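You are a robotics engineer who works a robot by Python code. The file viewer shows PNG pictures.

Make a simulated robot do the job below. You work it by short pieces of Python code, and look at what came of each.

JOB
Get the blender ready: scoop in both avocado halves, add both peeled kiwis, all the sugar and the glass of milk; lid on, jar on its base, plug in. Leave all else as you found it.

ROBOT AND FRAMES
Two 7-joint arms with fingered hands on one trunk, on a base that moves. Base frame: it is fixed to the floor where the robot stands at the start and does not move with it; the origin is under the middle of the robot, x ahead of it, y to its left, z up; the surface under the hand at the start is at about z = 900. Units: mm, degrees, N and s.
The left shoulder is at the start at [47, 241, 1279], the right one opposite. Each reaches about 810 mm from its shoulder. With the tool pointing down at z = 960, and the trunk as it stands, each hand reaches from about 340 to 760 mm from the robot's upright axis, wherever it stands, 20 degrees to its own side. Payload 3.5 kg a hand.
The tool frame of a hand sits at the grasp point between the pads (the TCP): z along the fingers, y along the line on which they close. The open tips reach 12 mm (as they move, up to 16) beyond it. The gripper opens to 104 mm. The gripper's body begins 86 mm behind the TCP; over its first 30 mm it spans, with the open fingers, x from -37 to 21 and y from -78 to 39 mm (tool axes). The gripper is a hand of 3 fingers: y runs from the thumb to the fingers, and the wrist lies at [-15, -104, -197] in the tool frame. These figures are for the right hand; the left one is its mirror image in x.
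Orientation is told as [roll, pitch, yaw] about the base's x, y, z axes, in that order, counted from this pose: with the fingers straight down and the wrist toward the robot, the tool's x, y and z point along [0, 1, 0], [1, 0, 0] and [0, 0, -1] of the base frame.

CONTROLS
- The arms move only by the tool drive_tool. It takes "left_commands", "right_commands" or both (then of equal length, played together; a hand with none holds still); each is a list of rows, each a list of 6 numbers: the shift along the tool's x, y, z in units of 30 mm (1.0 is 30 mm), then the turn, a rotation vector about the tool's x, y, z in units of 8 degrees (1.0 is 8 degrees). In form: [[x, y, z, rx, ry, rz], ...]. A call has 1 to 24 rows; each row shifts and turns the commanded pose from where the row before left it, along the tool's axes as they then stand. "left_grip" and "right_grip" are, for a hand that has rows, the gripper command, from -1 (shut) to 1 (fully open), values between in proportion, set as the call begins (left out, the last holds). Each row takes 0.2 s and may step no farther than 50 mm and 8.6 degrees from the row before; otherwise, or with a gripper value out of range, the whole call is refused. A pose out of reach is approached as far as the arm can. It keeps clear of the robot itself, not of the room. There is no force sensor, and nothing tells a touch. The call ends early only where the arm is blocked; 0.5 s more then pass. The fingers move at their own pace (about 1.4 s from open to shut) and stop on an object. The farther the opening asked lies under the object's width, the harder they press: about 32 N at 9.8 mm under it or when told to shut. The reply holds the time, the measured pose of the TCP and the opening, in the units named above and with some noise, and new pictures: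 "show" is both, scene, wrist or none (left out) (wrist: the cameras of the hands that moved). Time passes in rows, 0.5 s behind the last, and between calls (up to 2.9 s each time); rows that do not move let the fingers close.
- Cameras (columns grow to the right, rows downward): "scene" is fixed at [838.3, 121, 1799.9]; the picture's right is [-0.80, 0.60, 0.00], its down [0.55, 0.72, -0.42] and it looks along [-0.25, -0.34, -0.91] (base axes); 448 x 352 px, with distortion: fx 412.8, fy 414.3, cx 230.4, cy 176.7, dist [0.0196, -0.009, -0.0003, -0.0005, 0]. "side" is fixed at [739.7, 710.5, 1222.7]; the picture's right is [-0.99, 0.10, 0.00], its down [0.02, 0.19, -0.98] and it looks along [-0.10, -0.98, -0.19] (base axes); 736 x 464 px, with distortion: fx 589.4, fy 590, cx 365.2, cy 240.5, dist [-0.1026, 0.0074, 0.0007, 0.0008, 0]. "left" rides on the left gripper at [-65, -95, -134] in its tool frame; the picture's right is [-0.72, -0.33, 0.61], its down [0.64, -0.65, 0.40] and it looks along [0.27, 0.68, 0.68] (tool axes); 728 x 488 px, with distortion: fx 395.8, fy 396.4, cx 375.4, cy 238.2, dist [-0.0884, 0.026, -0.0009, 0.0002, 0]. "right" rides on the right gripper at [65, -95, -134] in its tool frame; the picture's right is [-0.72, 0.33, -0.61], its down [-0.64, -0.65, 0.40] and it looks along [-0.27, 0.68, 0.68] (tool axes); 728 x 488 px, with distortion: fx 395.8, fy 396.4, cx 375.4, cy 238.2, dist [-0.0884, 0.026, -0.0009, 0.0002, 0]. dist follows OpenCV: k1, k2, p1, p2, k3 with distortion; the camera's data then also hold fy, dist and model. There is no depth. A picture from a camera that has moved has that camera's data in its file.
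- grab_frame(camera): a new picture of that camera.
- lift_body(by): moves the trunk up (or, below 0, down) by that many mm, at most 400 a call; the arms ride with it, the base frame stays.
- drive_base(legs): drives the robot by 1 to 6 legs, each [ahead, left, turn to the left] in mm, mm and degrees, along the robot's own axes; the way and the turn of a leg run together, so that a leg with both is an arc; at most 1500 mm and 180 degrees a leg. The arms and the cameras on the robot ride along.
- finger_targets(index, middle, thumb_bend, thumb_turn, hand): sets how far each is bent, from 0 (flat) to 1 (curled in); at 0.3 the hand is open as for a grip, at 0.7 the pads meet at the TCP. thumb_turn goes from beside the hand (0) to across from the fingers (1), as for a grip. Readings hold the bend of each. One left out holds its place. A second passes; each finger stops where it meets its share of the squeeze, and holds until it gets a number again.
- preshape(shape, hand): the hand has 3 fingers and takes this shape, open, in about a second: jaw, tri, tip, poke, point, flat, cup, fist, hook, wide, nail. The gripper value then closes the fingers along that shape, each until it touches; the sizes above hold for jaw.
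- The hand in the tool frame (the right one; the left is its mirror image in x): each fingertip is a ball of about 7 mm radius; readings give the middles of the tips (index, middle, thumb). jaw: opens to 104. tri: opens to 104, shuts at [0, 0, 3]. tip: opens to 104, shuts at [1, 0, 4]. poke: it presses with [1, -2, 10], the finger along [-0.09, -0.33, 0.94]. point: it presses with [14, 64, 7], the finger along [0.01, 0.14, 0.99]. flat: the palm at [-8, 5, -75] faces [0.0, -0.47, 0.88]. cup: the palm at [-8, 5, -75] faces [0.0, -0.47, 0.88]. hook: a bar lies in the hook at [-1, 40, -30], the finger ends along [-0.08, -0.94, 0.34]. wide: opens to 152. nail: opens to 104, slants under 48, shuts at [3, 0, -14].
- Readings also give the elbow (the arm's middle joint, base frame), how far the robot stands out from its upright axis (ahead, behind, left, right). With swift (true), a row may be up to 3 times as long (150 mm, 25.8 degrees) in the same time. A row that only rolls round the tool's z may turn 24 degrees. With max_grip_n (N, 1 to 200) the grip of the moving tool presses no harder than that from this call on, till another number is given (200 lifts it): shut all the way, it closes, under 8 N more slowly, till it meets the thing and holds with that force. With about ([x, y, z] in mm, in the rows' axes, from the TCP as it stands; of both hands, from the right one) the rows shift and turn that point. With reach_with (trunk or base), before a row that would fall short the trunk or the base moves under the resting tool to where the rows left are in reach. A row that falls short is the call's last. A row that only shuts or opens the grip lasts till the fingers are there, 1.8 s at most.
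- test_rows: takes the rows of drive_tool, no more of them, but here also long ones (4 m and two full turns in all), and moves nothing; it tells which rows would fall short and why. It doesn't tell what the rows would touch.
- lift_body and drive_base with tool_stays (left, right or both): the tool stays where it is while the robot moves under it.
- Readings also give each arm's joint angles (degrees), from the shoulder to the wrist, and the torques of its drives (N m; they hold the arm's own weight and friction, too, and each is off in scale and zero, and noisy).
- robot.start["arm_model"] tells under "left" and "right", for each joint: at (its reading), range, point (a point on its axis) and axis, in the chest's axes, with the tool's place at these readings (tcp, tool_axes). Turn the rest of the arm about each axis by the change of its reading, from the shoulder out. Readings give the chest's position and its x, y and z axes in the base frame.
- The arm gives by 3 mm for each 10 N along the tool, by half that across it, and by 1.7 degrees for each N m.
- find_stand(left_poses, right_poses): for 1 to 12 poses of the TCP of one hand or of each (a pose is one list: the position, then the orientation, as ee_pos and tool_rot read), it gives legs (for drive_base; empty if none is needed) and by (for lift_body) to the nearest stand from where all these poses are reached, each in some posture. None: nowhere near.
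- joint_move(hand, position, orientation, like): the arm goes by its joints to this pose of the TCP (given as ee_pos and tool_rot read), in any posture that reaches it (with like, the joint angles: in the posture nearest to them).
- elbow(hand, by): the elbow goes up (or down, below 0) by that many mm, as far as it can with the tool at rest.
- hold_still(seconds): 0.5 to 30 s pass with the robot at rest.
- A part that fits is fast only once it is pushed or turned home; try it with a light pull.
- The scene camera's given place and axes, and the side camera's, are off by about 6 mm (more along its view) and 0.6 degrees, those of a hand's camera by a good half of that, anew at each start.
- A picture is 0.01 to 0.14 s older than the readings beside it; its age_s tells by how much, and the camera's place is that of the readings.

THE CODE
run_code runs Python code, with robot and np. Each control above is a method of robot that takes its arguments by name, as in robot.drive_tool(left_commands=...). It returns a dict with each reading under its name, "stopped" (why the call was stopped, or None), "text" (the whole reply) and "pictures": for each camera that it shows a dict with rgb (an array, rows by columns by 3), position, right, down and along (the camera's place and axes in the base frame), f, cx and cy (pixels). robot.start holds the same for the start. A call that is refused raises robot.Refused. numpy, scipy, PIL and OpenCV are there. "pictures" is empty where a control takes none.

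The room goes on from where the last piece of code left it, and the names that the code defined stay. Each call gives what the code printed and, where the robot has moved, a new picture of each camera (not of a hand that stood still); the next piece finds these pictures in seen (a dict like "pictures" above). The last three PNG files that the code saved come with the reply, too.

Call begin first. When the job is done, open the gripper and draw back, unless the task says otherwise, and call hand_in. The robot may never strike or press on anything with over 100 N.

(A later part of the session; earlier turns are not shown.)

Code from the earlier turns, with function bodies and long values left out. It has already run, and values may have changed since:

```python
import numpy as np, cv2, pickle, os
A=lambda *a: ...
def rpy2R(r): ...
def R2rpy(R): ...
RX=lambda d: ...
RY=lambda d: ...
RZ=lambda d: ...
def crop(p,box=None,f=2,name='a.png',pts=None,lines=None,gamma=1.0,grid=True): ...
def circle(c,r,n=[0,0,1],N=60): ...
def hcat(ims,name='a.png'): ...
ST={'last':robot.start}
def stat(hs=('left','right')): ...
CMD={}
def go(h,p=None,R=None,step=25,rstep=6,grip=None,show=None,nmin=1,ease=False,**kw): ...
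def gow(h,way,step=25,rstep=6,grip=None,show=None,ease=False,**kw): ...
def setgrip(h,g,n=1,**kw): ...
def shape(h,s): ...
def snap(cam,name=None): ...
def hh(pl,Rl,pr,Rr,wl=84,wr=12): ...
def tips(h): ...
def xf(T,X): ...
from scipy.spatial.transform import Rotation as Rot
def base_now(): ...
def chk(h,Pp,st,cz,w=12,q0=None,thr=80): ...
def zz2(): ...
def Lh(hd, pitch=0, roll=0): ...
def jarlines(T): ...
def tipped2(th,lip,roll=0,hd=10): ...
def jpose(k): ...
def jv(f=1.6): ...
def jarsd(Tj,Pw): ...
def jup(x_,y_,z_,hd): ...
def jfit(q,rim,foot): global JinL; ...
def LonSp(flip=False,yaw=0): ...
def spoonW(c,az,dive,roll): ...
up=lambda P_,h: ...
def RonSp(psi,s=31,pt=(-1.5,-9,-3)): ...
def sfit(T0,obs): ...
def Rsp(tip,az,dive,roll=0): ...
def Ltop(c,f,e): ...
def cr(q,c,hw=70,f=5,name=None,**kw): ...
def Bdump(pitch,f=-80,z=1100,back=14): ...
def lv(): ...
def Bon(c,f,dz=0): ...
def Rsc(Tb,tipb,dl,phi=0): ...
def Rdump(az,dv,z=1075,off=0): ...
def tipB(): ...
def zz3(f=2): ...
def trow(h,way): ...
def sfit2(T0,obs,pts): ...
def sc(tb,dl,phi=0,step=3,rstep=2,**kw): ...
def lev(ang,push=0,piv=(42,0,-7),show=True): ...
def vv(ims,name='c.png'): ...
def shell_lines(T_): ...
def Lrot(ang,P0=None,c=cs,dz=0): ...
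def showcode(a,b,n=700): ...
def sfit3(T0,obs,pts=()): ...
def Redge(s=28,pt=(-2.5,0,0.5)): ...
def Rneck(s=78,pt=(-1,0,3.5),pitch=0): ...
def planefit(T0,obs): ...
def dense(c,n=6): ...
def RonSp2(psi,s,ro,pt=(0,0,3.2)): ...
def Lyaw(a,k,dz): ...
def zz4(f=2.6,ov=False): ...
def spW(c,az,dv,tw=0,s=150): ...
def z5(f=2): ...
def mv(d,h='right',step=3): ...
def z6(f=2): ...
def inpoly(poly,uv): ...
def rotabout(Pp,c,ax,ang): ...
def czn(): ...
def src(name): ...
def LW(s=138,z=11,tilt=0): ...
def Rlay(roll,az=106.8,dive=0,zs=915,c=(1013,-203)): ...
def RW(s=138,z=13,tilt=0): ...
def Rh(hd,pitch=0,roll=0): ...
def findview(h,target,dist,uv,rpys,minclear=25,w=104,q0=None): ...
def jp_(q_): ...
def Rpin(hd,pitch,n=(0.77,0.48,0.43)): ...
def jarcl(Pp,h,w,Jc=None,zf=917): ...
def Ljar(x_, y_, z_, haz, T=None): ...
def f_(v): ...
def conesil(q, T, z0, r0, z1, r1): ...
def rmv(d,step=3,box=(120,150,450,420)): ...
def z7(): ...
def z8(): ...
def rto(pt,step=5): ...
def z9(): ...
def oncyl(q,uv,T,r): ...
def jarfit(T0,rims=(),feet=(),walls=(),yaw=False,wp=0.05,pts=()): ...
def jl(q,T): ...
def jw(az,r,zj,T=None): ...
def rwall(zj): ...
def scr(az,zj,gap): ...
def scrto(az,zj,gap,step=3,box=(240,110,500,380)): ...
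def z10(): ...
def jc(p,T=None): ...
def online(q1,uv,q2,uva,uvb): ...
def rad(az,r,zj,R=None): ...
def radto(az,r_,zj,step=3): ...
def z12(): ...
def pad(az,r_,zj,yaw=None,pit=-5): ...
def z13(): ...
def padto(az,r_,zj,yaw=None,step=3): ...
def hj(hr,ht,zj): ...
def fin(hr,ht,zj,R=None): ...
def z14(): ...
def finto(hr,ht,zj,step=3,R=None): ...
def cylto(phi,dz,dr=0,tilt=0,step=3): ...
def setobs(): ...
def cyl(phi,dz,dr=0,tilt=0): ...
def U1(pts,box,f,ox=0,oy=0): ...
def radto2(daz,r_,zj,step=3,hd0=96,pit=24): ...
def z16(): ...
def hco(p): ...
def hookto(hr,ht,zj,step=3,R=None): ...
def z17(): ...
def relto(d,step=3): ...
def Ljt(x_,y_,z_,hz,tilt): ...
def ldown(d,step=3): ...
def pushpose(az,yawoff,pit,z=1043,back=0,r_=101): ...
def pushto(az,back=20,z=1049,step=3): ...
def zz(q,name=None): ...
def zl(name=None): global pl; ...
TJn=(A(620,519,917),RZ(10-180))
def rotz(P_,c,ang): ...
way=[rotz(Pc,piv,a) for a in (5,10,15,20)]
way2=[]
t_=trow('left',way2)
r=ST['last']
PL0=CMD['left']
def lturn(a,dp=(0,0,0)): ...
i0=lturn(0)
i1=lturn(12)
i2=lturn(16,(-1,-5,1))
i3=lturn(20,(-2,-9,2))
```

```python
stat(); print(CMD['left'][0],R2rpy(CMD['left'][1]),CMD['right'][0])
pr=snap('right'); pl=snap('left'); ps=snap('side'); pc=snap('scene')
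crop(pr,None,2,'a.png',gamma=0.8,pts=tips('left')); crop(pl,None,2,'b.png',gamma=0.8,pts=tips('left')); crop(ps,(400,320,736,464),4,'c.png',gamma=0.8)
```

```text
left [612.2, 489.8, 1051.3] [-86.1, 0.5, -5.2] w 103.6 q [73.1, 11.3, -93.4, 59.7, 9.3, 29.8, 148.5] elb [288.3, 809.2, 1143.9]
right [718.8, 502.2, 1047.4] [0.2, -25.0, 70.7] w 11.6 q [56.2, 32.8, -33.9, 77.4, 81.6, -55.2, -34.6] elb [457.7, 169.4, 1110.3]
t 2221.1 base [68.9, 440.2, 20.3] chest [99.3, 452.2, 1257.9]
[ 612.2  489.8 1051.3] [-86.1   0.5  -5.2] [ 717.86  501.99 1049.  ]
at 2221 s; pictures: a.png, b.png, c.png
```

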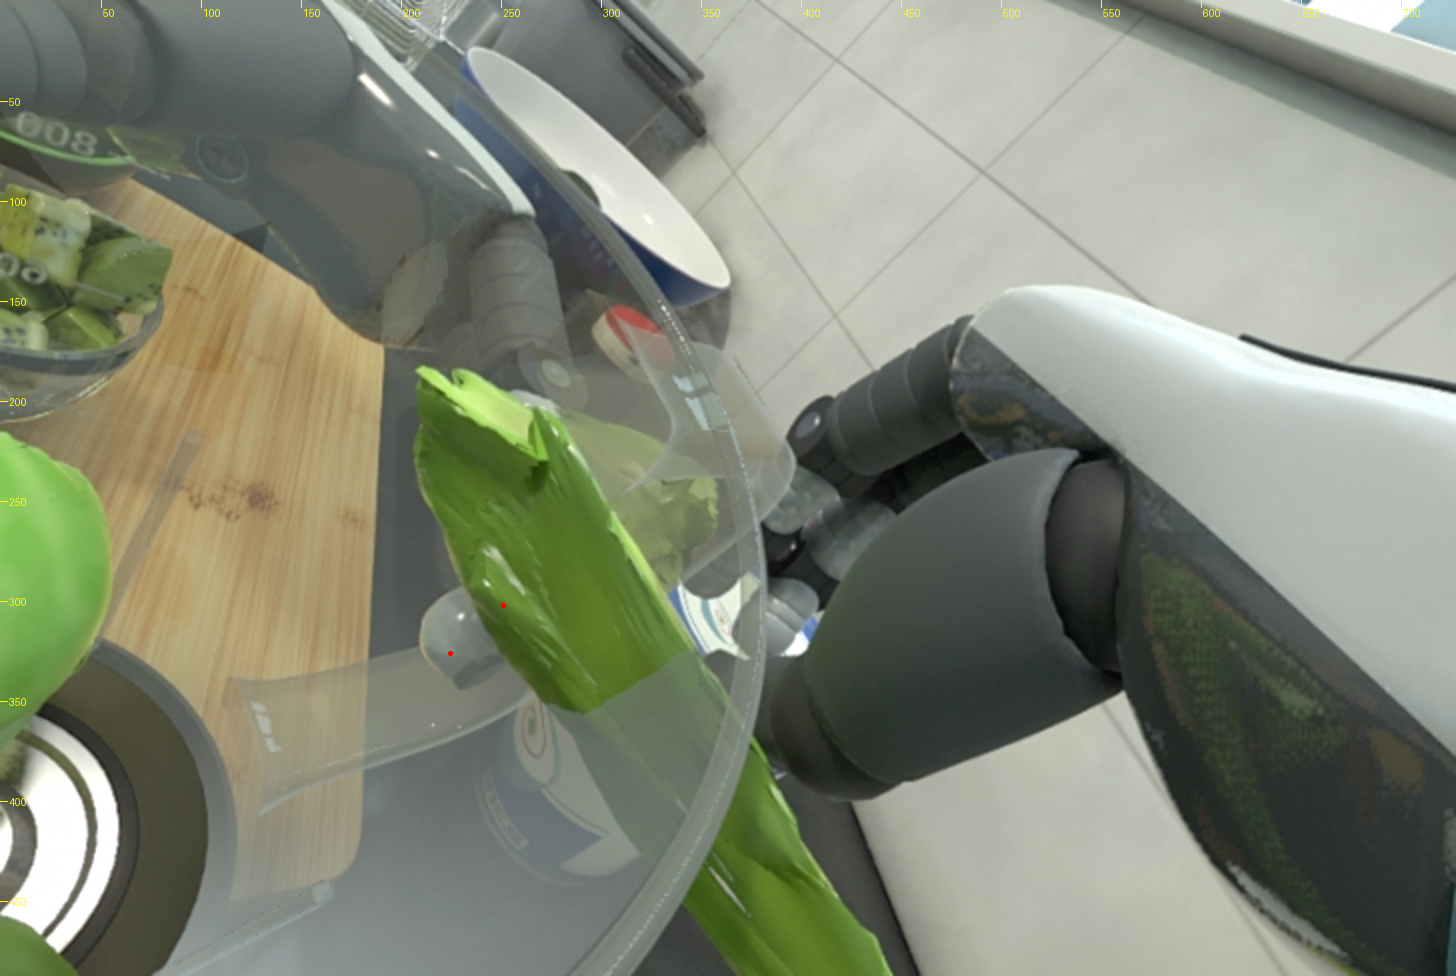

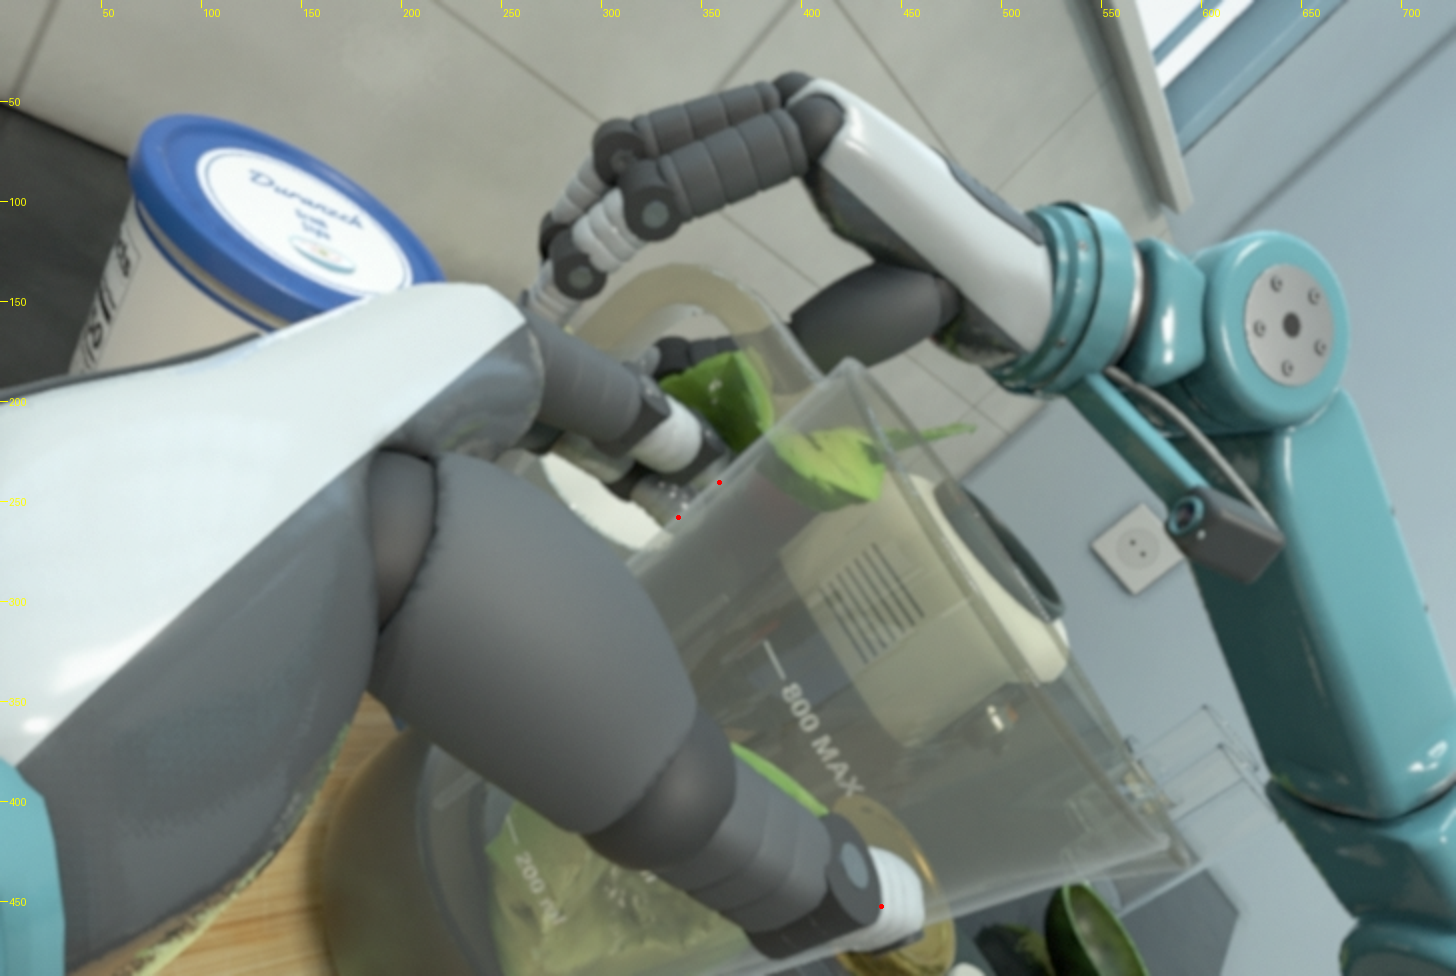

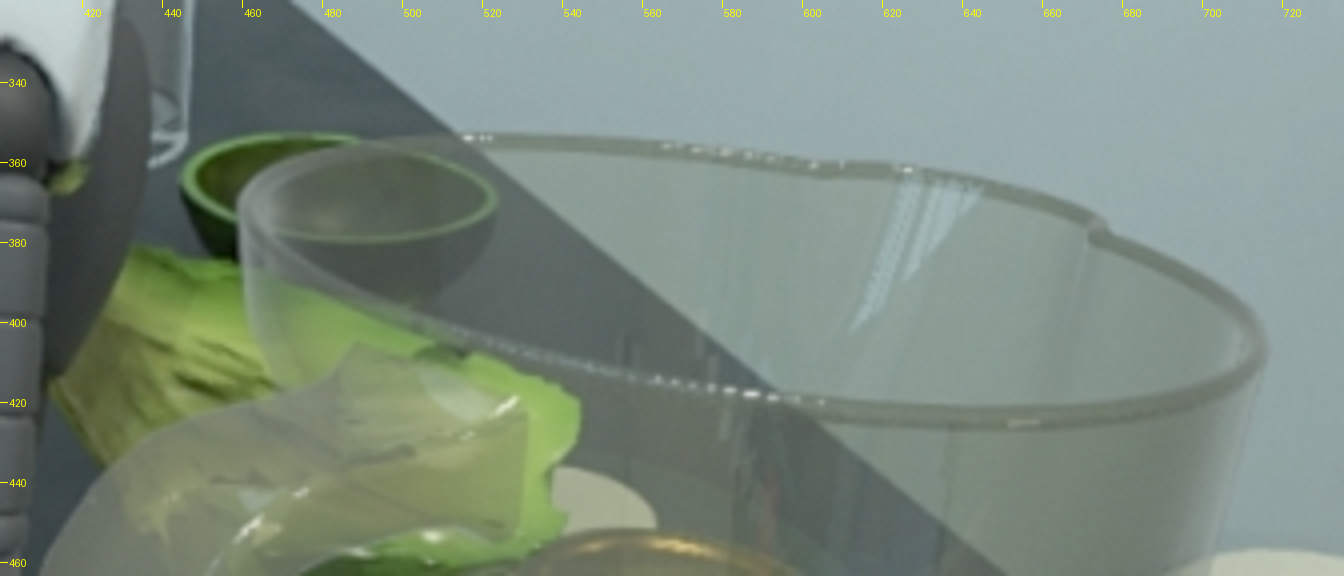

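```python
rims=[(ps,U1([(243,210),(290,160),(400,142),(520,140),(700,152),(1180,270),(1255,340),(1220,390),(1000,420),(800,403),(600,370),(400,310)],(400,320,736,464),4)),
      (pr,U1([(450,65),(560,185),(660,310),(730,450),(758,600),(745,720),(700,840),(610,965)],(0,0),2)),
      (pl,U1([(850,362),(930,470),(1010,590),(1100,745)],(0,0),2))]
walls=[(pl,U1([(630,565),(700,497),(780,425)],(0,0),2)),(ps,U1([(1245,440),(1215,540)],(400,320,736,464),4))]
feet=[(pl,U1([(322,890),(345,800)],(0,0),2))]
Tn=jarfit((A(615,500,925),RX(12)@RZ(35-180)),rims,feet,walls,wp=0.02)
print(Tn[0],Tn[1][:,2],xf(Tn,A(0,0,174))[0])
cF=xf(Tn,circle(A(0,0,0),50)); print(cF[cF[:,2].argmin()],cF[cF[:,2].argmax()])
print([jc(t,Tn) for t in tips('left')],[jc(t,Tn) for t in tips('right')])
crop(pr,None,2,'a.png',gamma=0.8,lines=jarlines(Tn)); crop(pl,None,2,'b.png',gamma=0.8,lines=jarlines(Tn)); crop(ps,(400,320,736,464),4,'c.png',gamma=0.8,lines=jarlines(Tn))
```

```text
[ -3.2 -11.9  -4.2  -4.6  -5.5] rms 4.82
[622.61 478.93 919.8 ] [-0.09 -0.13  0.99] [ 606.2   456.62 1091.58]
[592.45 439.85 911.84] [650.62 519.57 927.76]
['az 19 r 56 zj 128 (wall 57)', 'az 19 r 54 zj 113 (wall 55)', 'az 150 r 64 zj 134 (wall 57)'] ['az 34 r 128 zj 118 (wall 56)', 'az 21 r 129 zj 112 (wall 55)', 'az 15 r 108 zj 107 (wall 55)']
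at 2221 s; pictures: a.png, b.png, c.png
```

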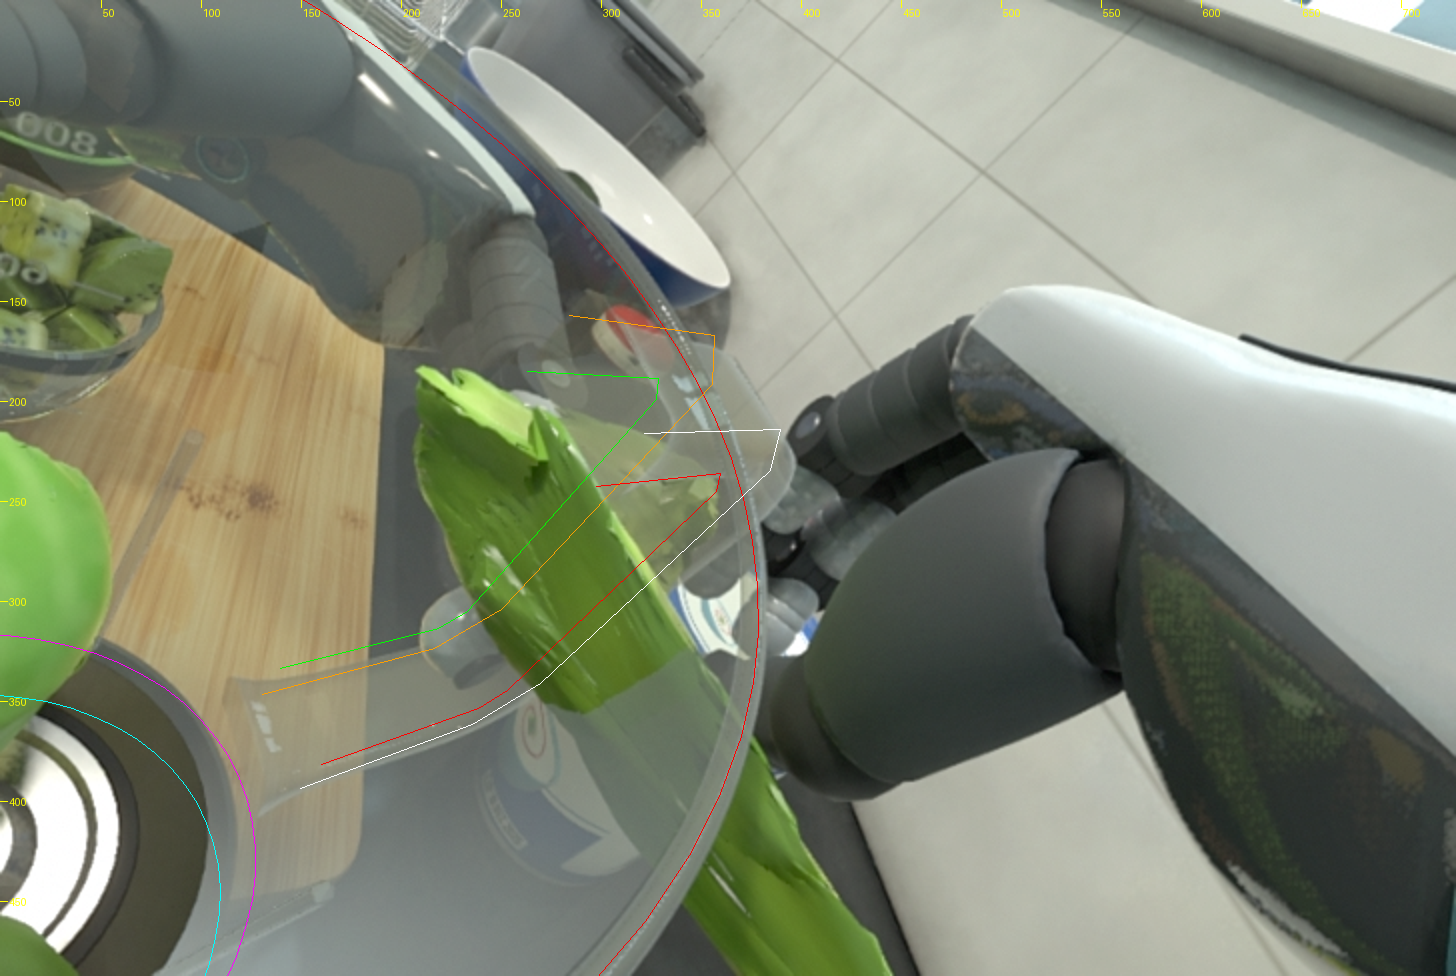

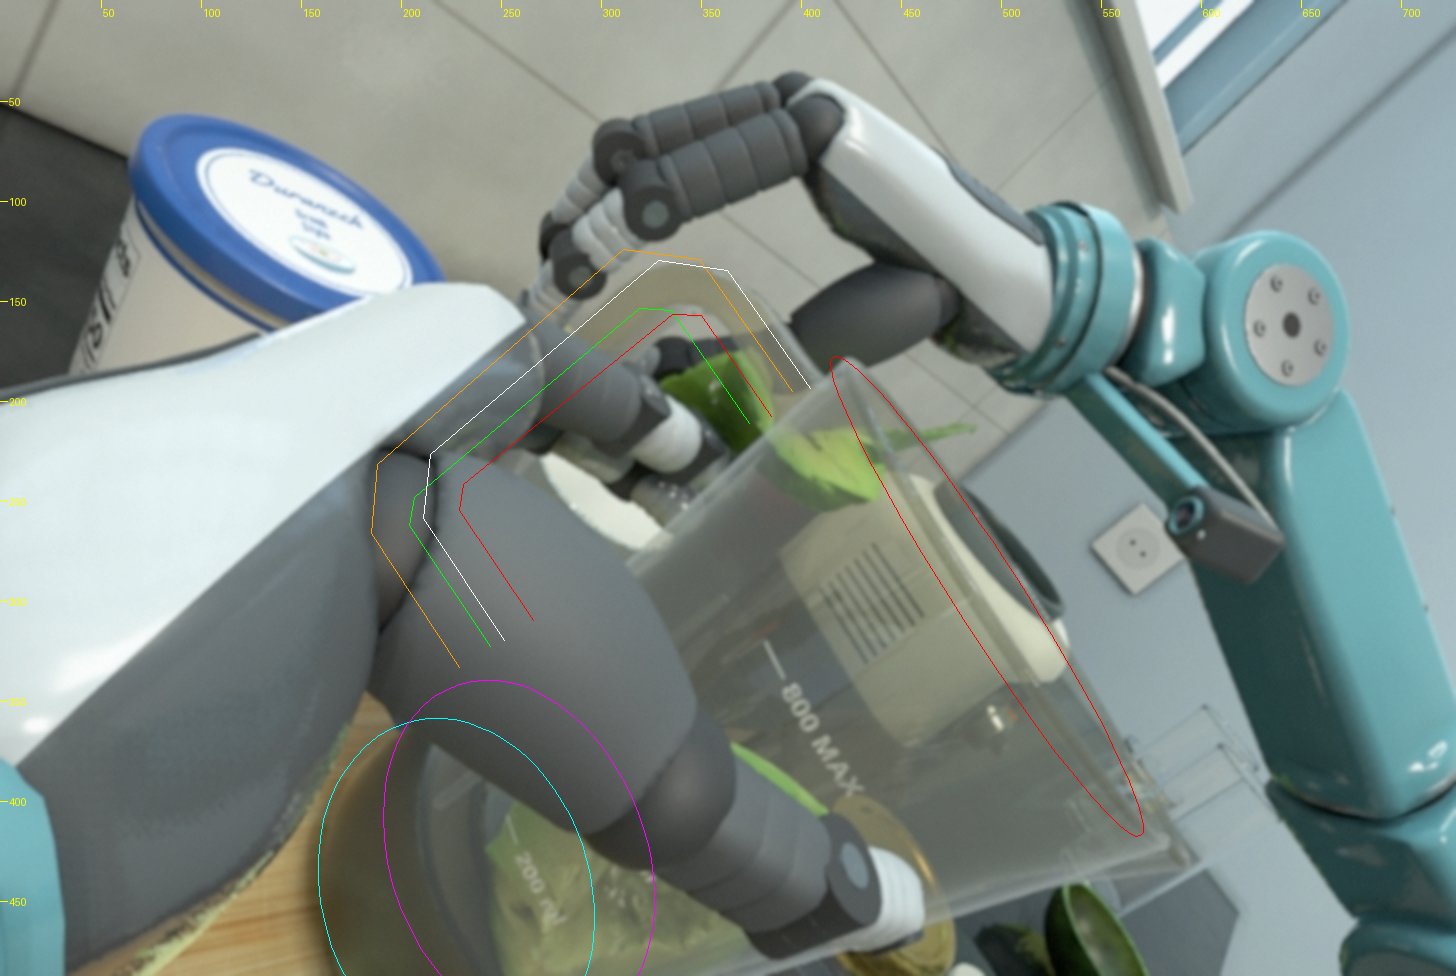

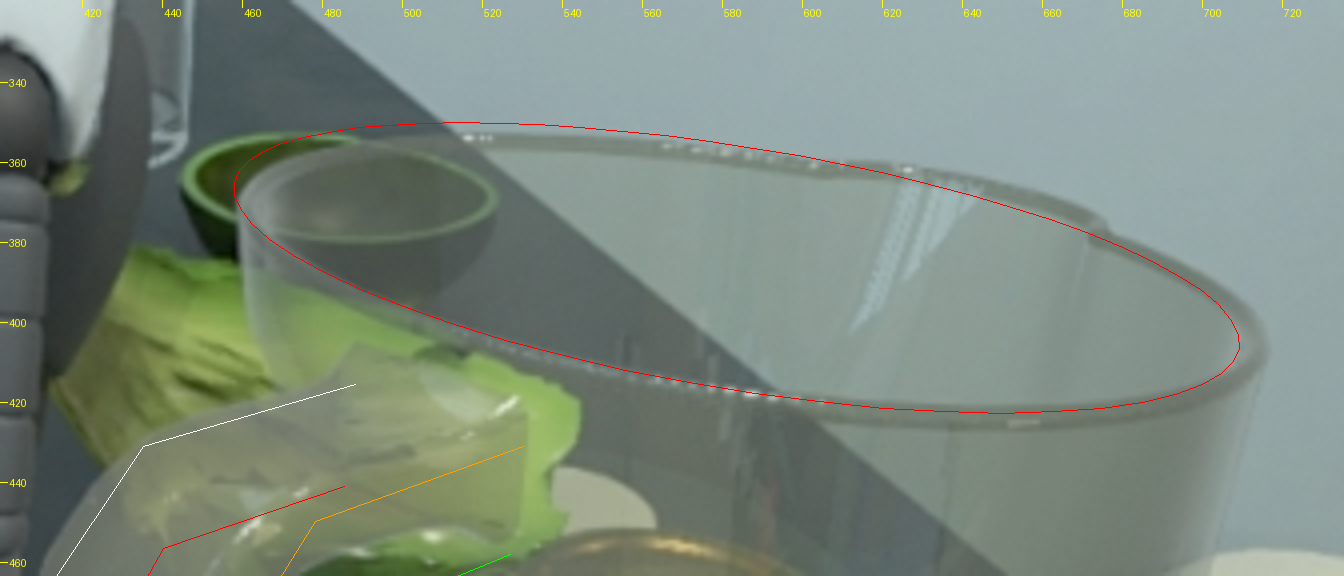

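```python
TJn=Tn
p,R=CMD['right']
go('right',p+A(14,0,4),R,step=4); go('right',p+A(22,-5,120),R,step=10)
print(ST['last']['left_gripper_width'],ST['last']['left_fingertips'])
shape('right','jaw'); setgrip('right',56/52-1,4,max_grip_n=200)
pw=jw(-82,58.5,158,TJn); print(pw)
Rp=rpy2R([0,-8,98]); Rp=RY(-5)@Rp
print(R2rpy(Rp),chk('right',(pw,Rp),base_now(),czn(),w=56,thr=40),hh(*CMD['left'],pw,Rp,104,56))
way=[(pw+A(30,0,110),Rp),(pw+A(0,0,55),Rp)]
print(trow('right',way+[(pw,Rp)]))
gow('right',way,step=12)
pr=snap('right'); ps=snap('side')
crop(pr,None,2,'a.png',gamma=0.8,lines=jarlines(TJn)); crop(ps,(400,220,736,464),4,'c.png',gamma=0.8,lines=jarlines(TJn),pts=tips('right'))
```

```text
right at [ 734.6  501.7 1052. ] [  0.1 -25.1  70.6] w 9.1 err [ 2.74 -0.29 -1.  ] [ 0.12  0.05 -0.36]
right at [ 742.1  495.1 1167.3] [  0.1 -25.1  70.6] w 9.1 err [ 2.24 -1.89 -1.7 ] [ 0.12  0.05 -0.36]
101.8 [[-4.2, 51.7, 5.3], [10.6, 50.7, 4.0], [1.1, -58.0, 1.1]]
right at [ 742.1  495.4 1167.3] [  0.1 -25.1  70.6] w 55.4 err [ 2.24 -1.59 -1.7 ] [ 0.12  0.05 -0.36]
[ 616.53  401.22 1069.17]
[-4.99 -7.28 98.66] ([56, 48, -33, 96, 94, -82, -46], 0.1, {'jar': (13, 'hand7')}) (46, 'hand8', 'hand8')
every row is in reach
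right fingertips at the last pose, as now bent (base frame): [[608.0, 435.0, 1069.0], [625.0, 438.0, 1070.0], [624.0, 367.0, 1061.0]]
right at [ 620.4  401.4 1122.6] [-4.8 -7.1 98.3] w 55.4 err [ 3.87  0.18 -1.57] [-0.2   0.16 -0.34]
at 2232 s; pictures: scene, right, side, a.png, c.png
```

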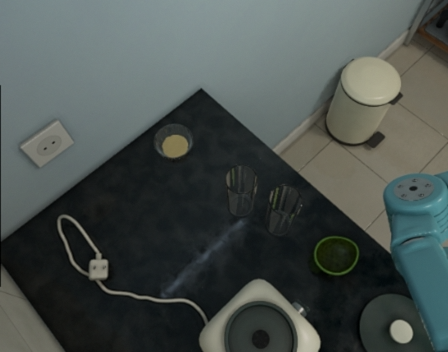

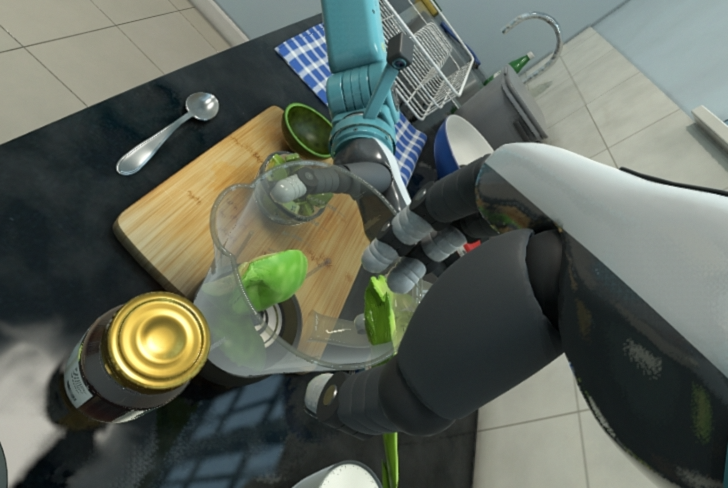

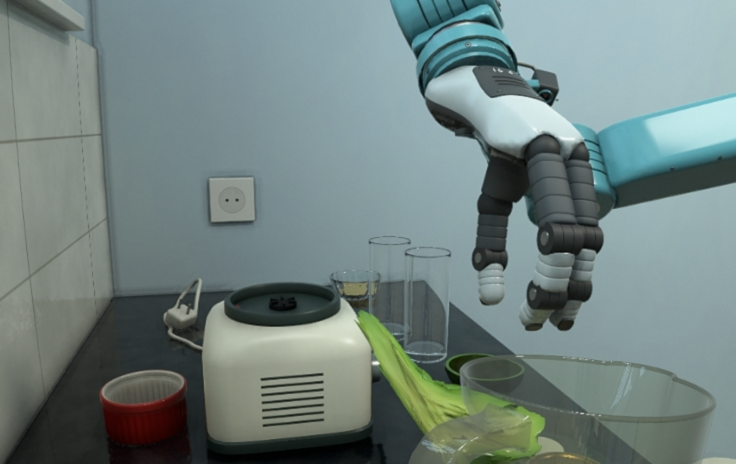

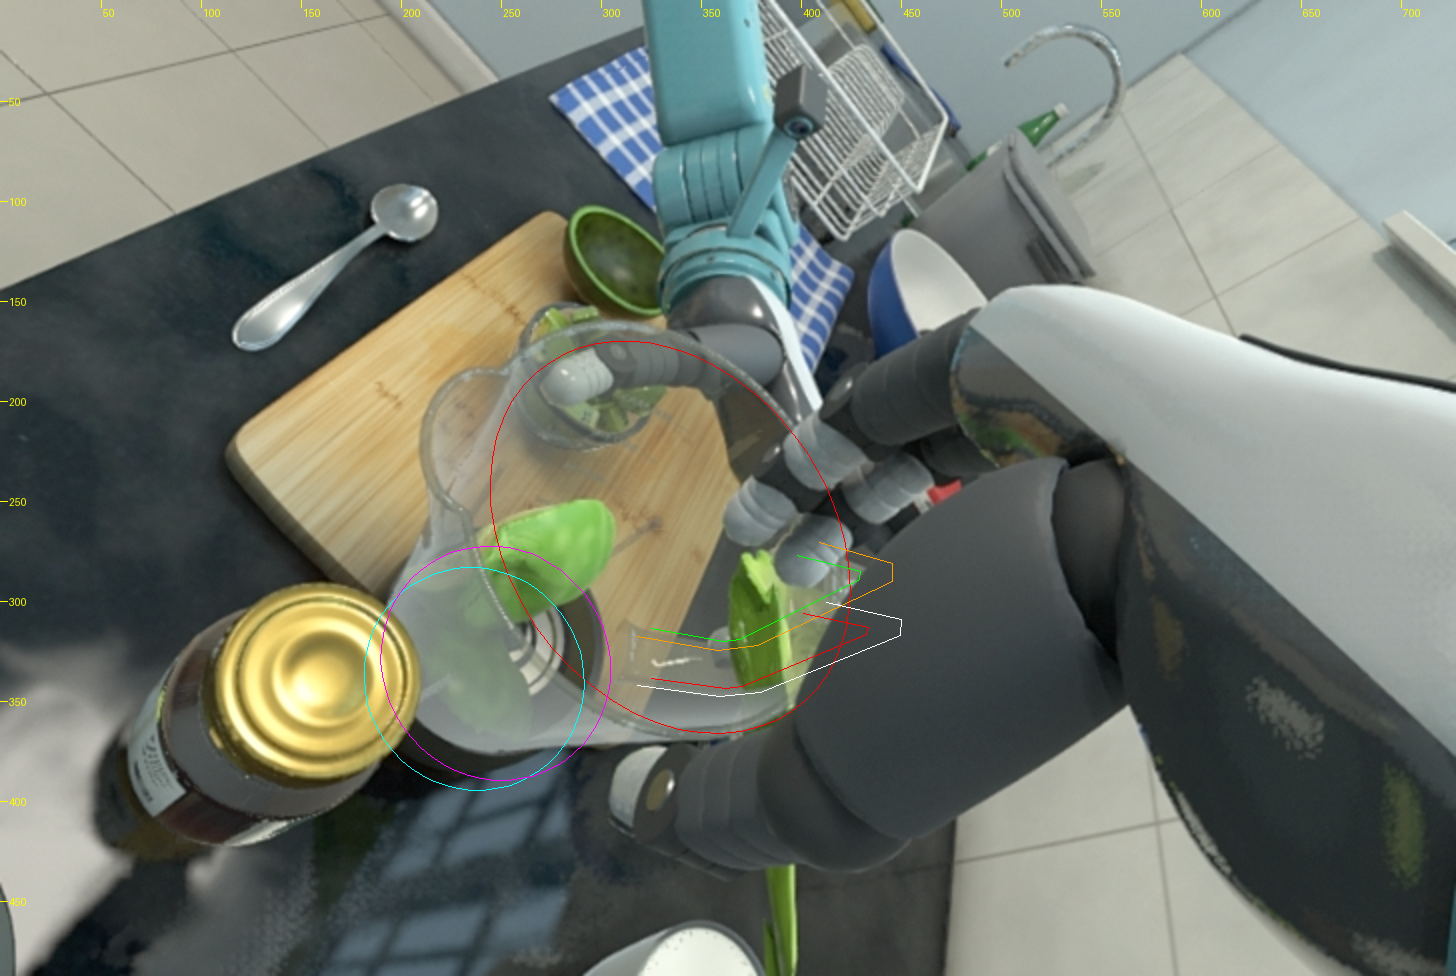

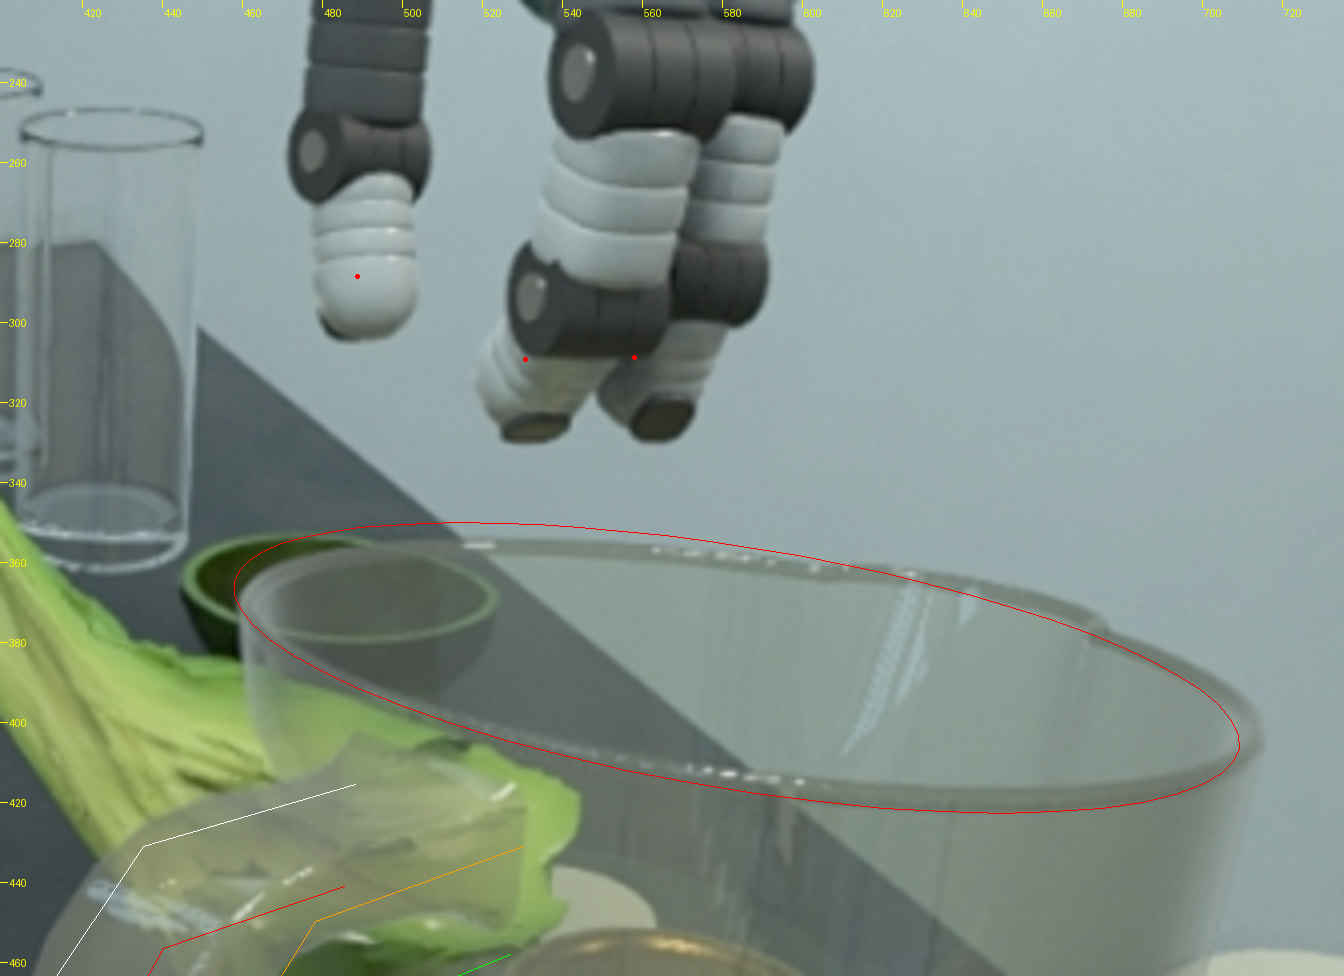

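```python
go('right',pw+A(-4,-1,-2),Rp,step=10); setgrip('right',-1,6,max_grip_n=200)
r=ST['last']; print(r['right_gripper_width'],r['right_fingertips'],r['right_joint torques'],r['left_gripper_width'],r['left_fingertips'])
pr=snap('right'); ps=snap('side'); pl=snap('left')
crop(pr,(100,50,500,450),3,'a.png',gamma=0.8,lines=jarlines(TJn)); crop(ps,(400,220,736,464),4,'c.png',gamma=0.8,lines=jarlines(TJn),pts=tips('right')); crop(pl,None,2,'b.png',gamma=0.8,lines=jarlines(TJn))
```

```text
right at [ 614.8  400.  1066.7] [-4.8 -7.1 98.3] w 55.4 err [ 2.27 -0.22 -0.47] [-0.2   0.16 -0.34]
right at [ 615.   400.5 1066.8] [-4.8 -7.3 98.3] w 0.0 err [ 2.47  0.28 -0.37] [-0.    0.19 -0.34]
0.0 [[5.9, 3.0, 3.9], [-6.5, 5.2, 4.2], [-0.1, -8.2, 3.0]] [11.03, 5.63, 4.24, 1.73, 0.1, -0.02, -0.02] 101.8 [[-5.2, 51.0, 4.7], [10.6, 50.7, 4.0], [-0.2, -58.4, 0.7]]
at 2237 s; pictures: scene, right, side, a.png, c.png, b.png
```

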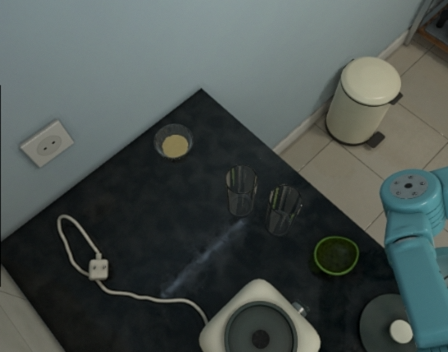

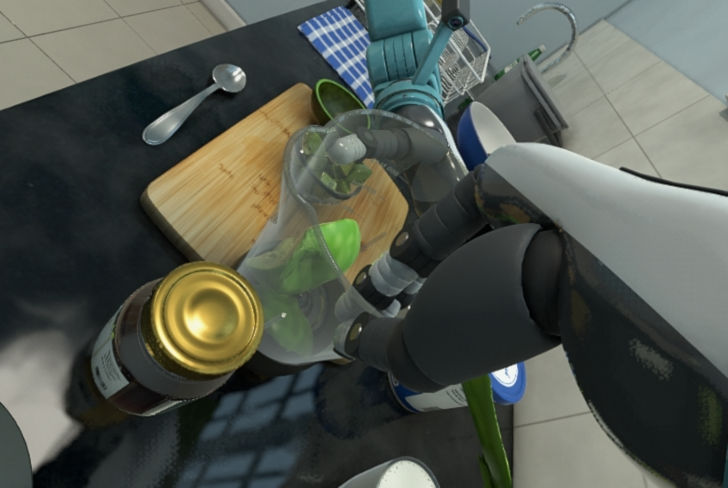

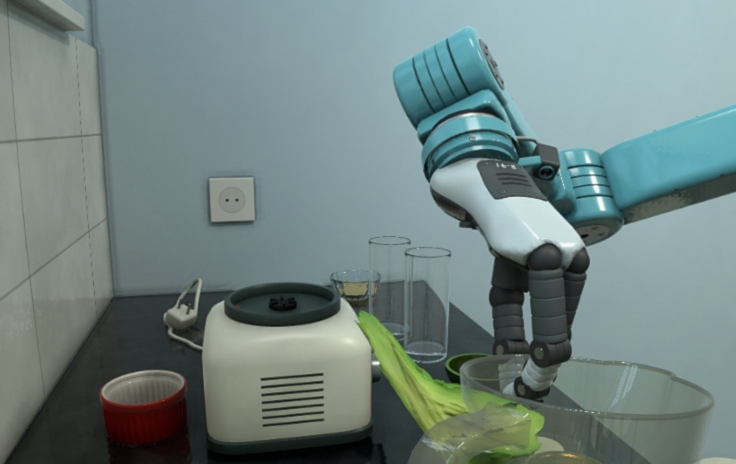

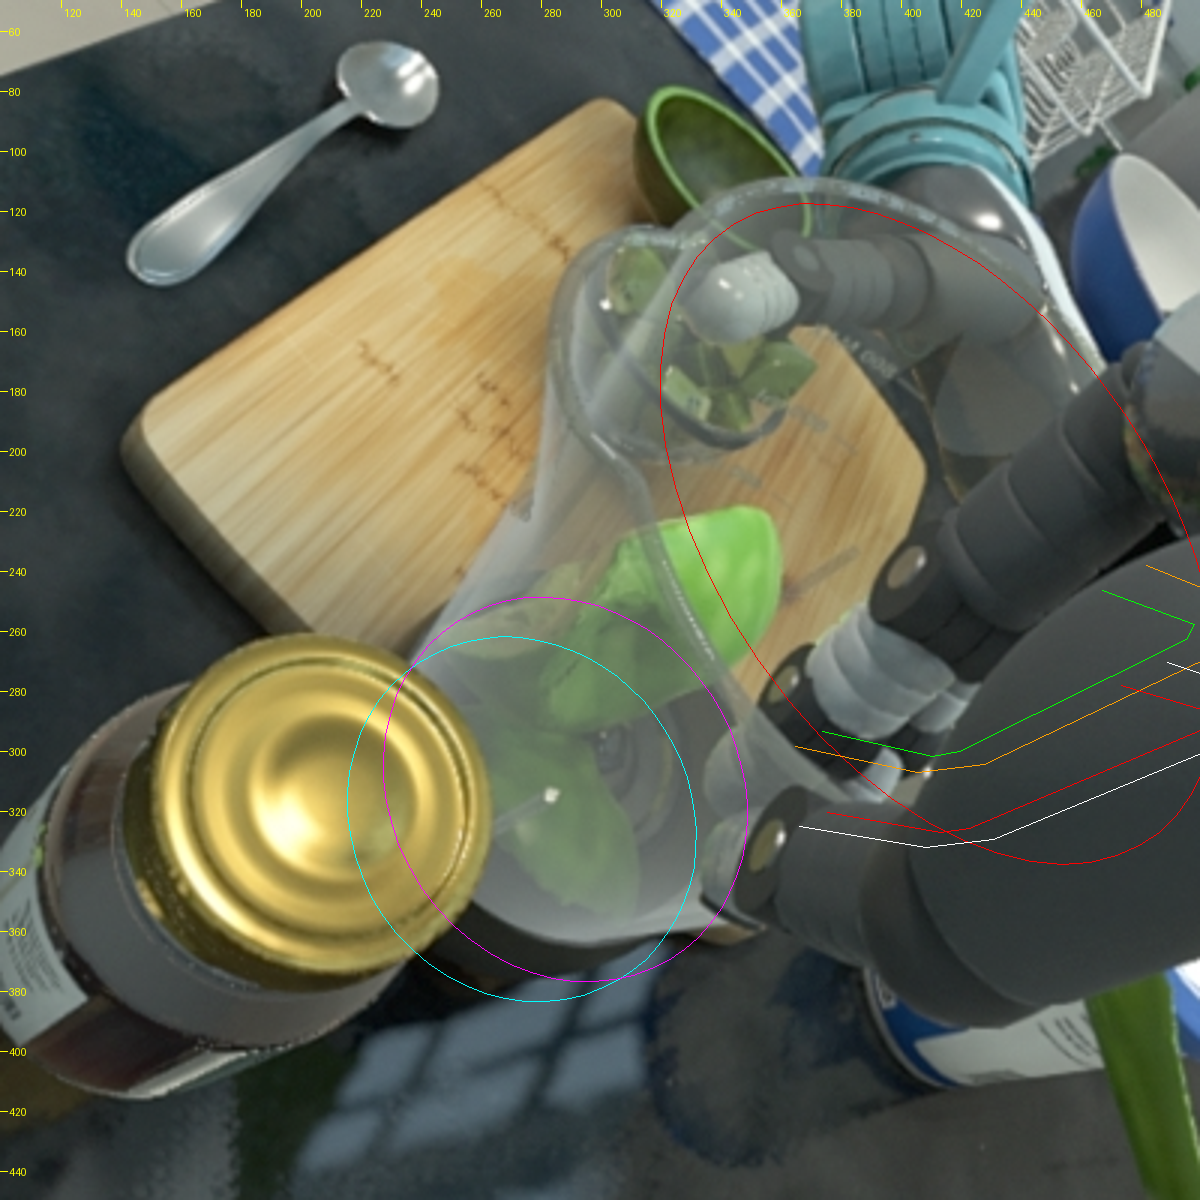

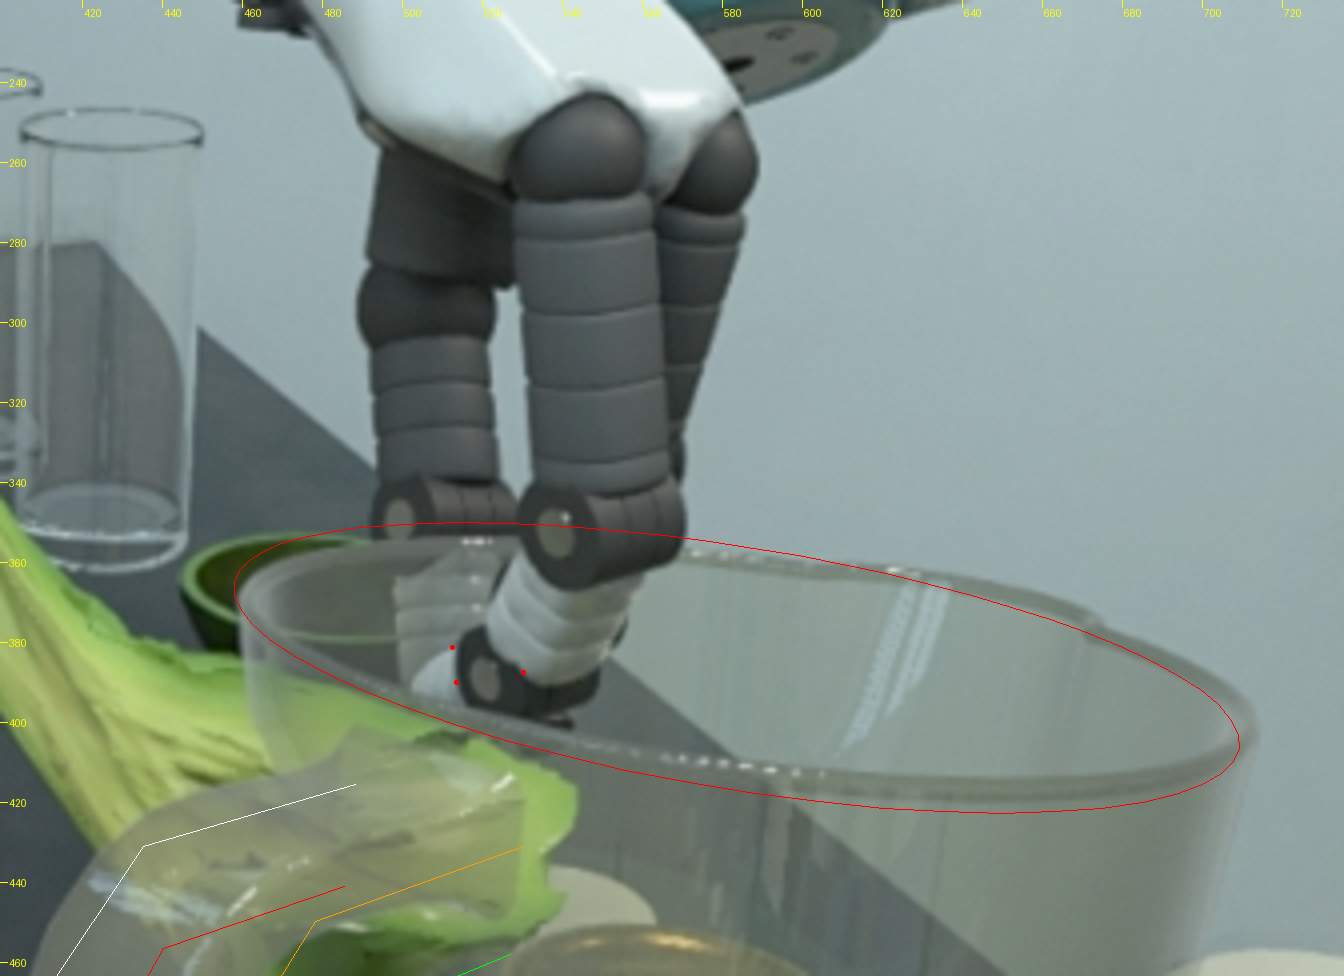

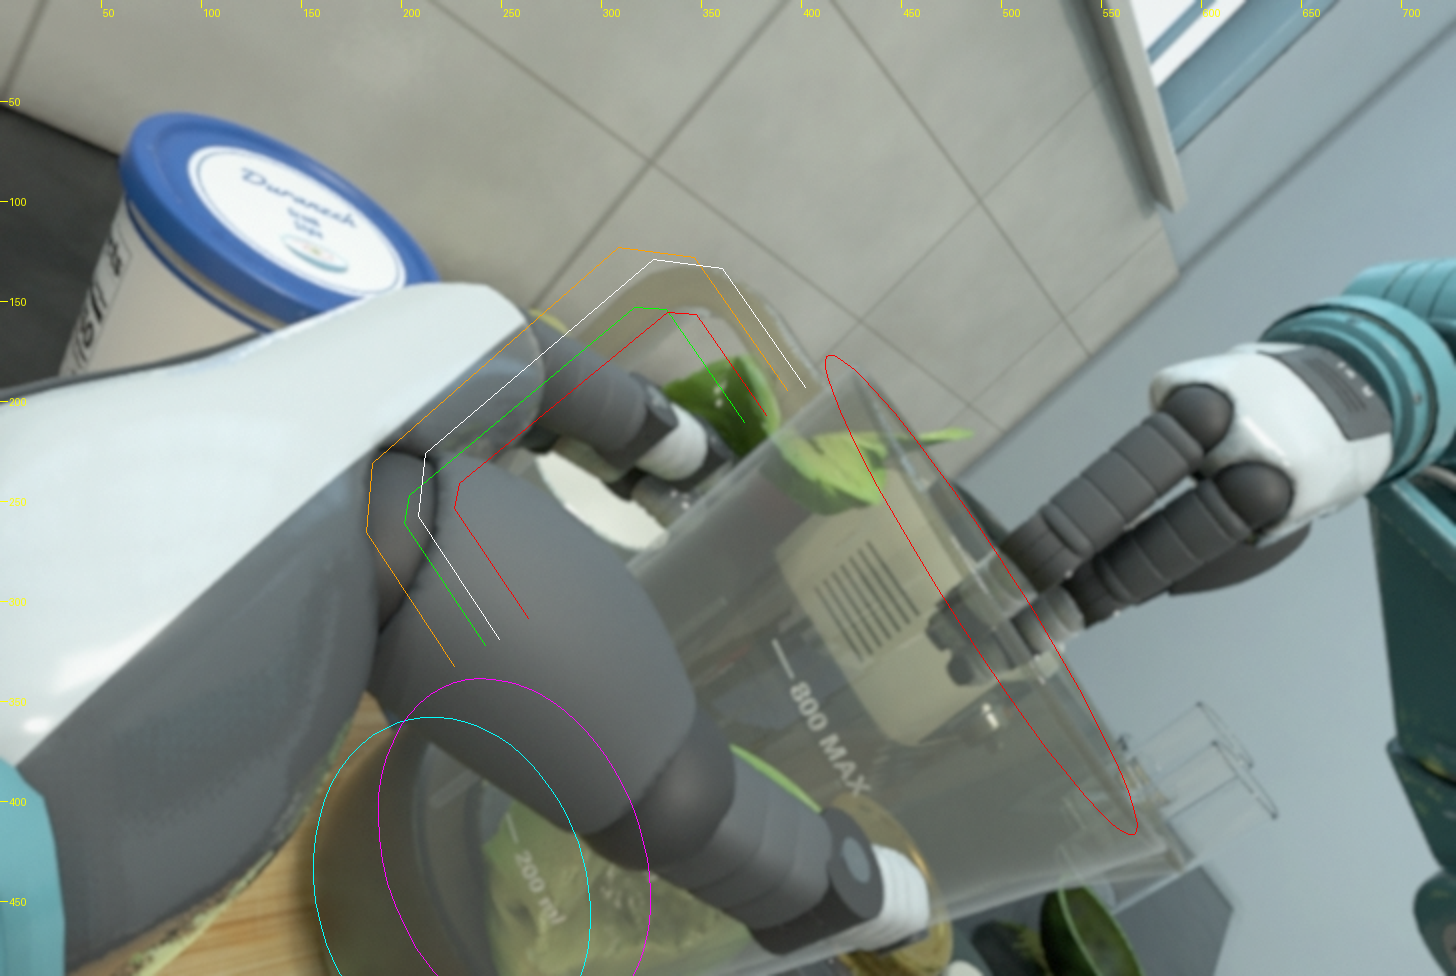

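```python
bs=(400,220,736,464); br=(100,50,500,450)
rims=[(ps,U1([(243,605),(290,560),(400,542),(720,552),(1180,660),(1250,725),(1200,775),(1000,790),(800,772),(600,740),(400,695)],bs,4)),
      (pr,U1([(700,212),(760,184),(830,184),(930,215),(1020,295),(1075,385),(665,560),(712,670),(770,745)],br,3)),
      (pl,U1([(853,372),(930,480),(1010,600),(1100,750)],(0,0),2))]
walls=[(pl,U1([(630,570),(700,502),(780,432)],(0,0),2)),(ps,U1([(1245,820),(1218,940)],bs,4)),(pr,U1([(440,612),(480,560)],br,3))]
feet=[(pl,U1([(318,900),(340,810)],(0,0),2)),(pr,U1([(520,995),(600,985),(450,975)],br,3))]
Tn=jarfit(TJn,rims,feet,walls,wp=0.02)
print(Tn[0],Tn[1][:,2],xf(Tn,A(0,0,174))[0])
cF=xf(Tn,circle(A(0,0,0),50)); print(cF[cF[:,2].argmin()],cF[cF[:,2].argmax()])
print([jc(t,Tn) for t in tips('left')],[jc(t,Tn) for t in tips('right')])
crop(pr,br,2.5,'a.png',gamma=0.8,lines=jarlines(Tn)); crop(pl,(130,100,640,488),2.5,'b.png',gamma=0.8,lines=jarlines(Tn))
```

```text
[-4.9 -2.6 -1.6  1.4  0. ] rms 2.76
[617.65 479.1  918.58] [-0.09 -0.15  0.98] [ 601.31  452.53 1089.76]
[591.86 437.21 909.61] [641.13 522.33 927.53]
['az 20 r 61 zj 132 (wall 57)', 'az 20 r 59 zj 116 (wall 55)', 'az 144 r 64 zj 135 (wall 57)'] ['az -84 r 53 zj 154 (wall 59)', 'az -70 r 52 zj 154 (wall 59)', 'az -78 r 64 zj 155 (wall 59)']
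at 2237 s; pictures: a.png, b.png
```

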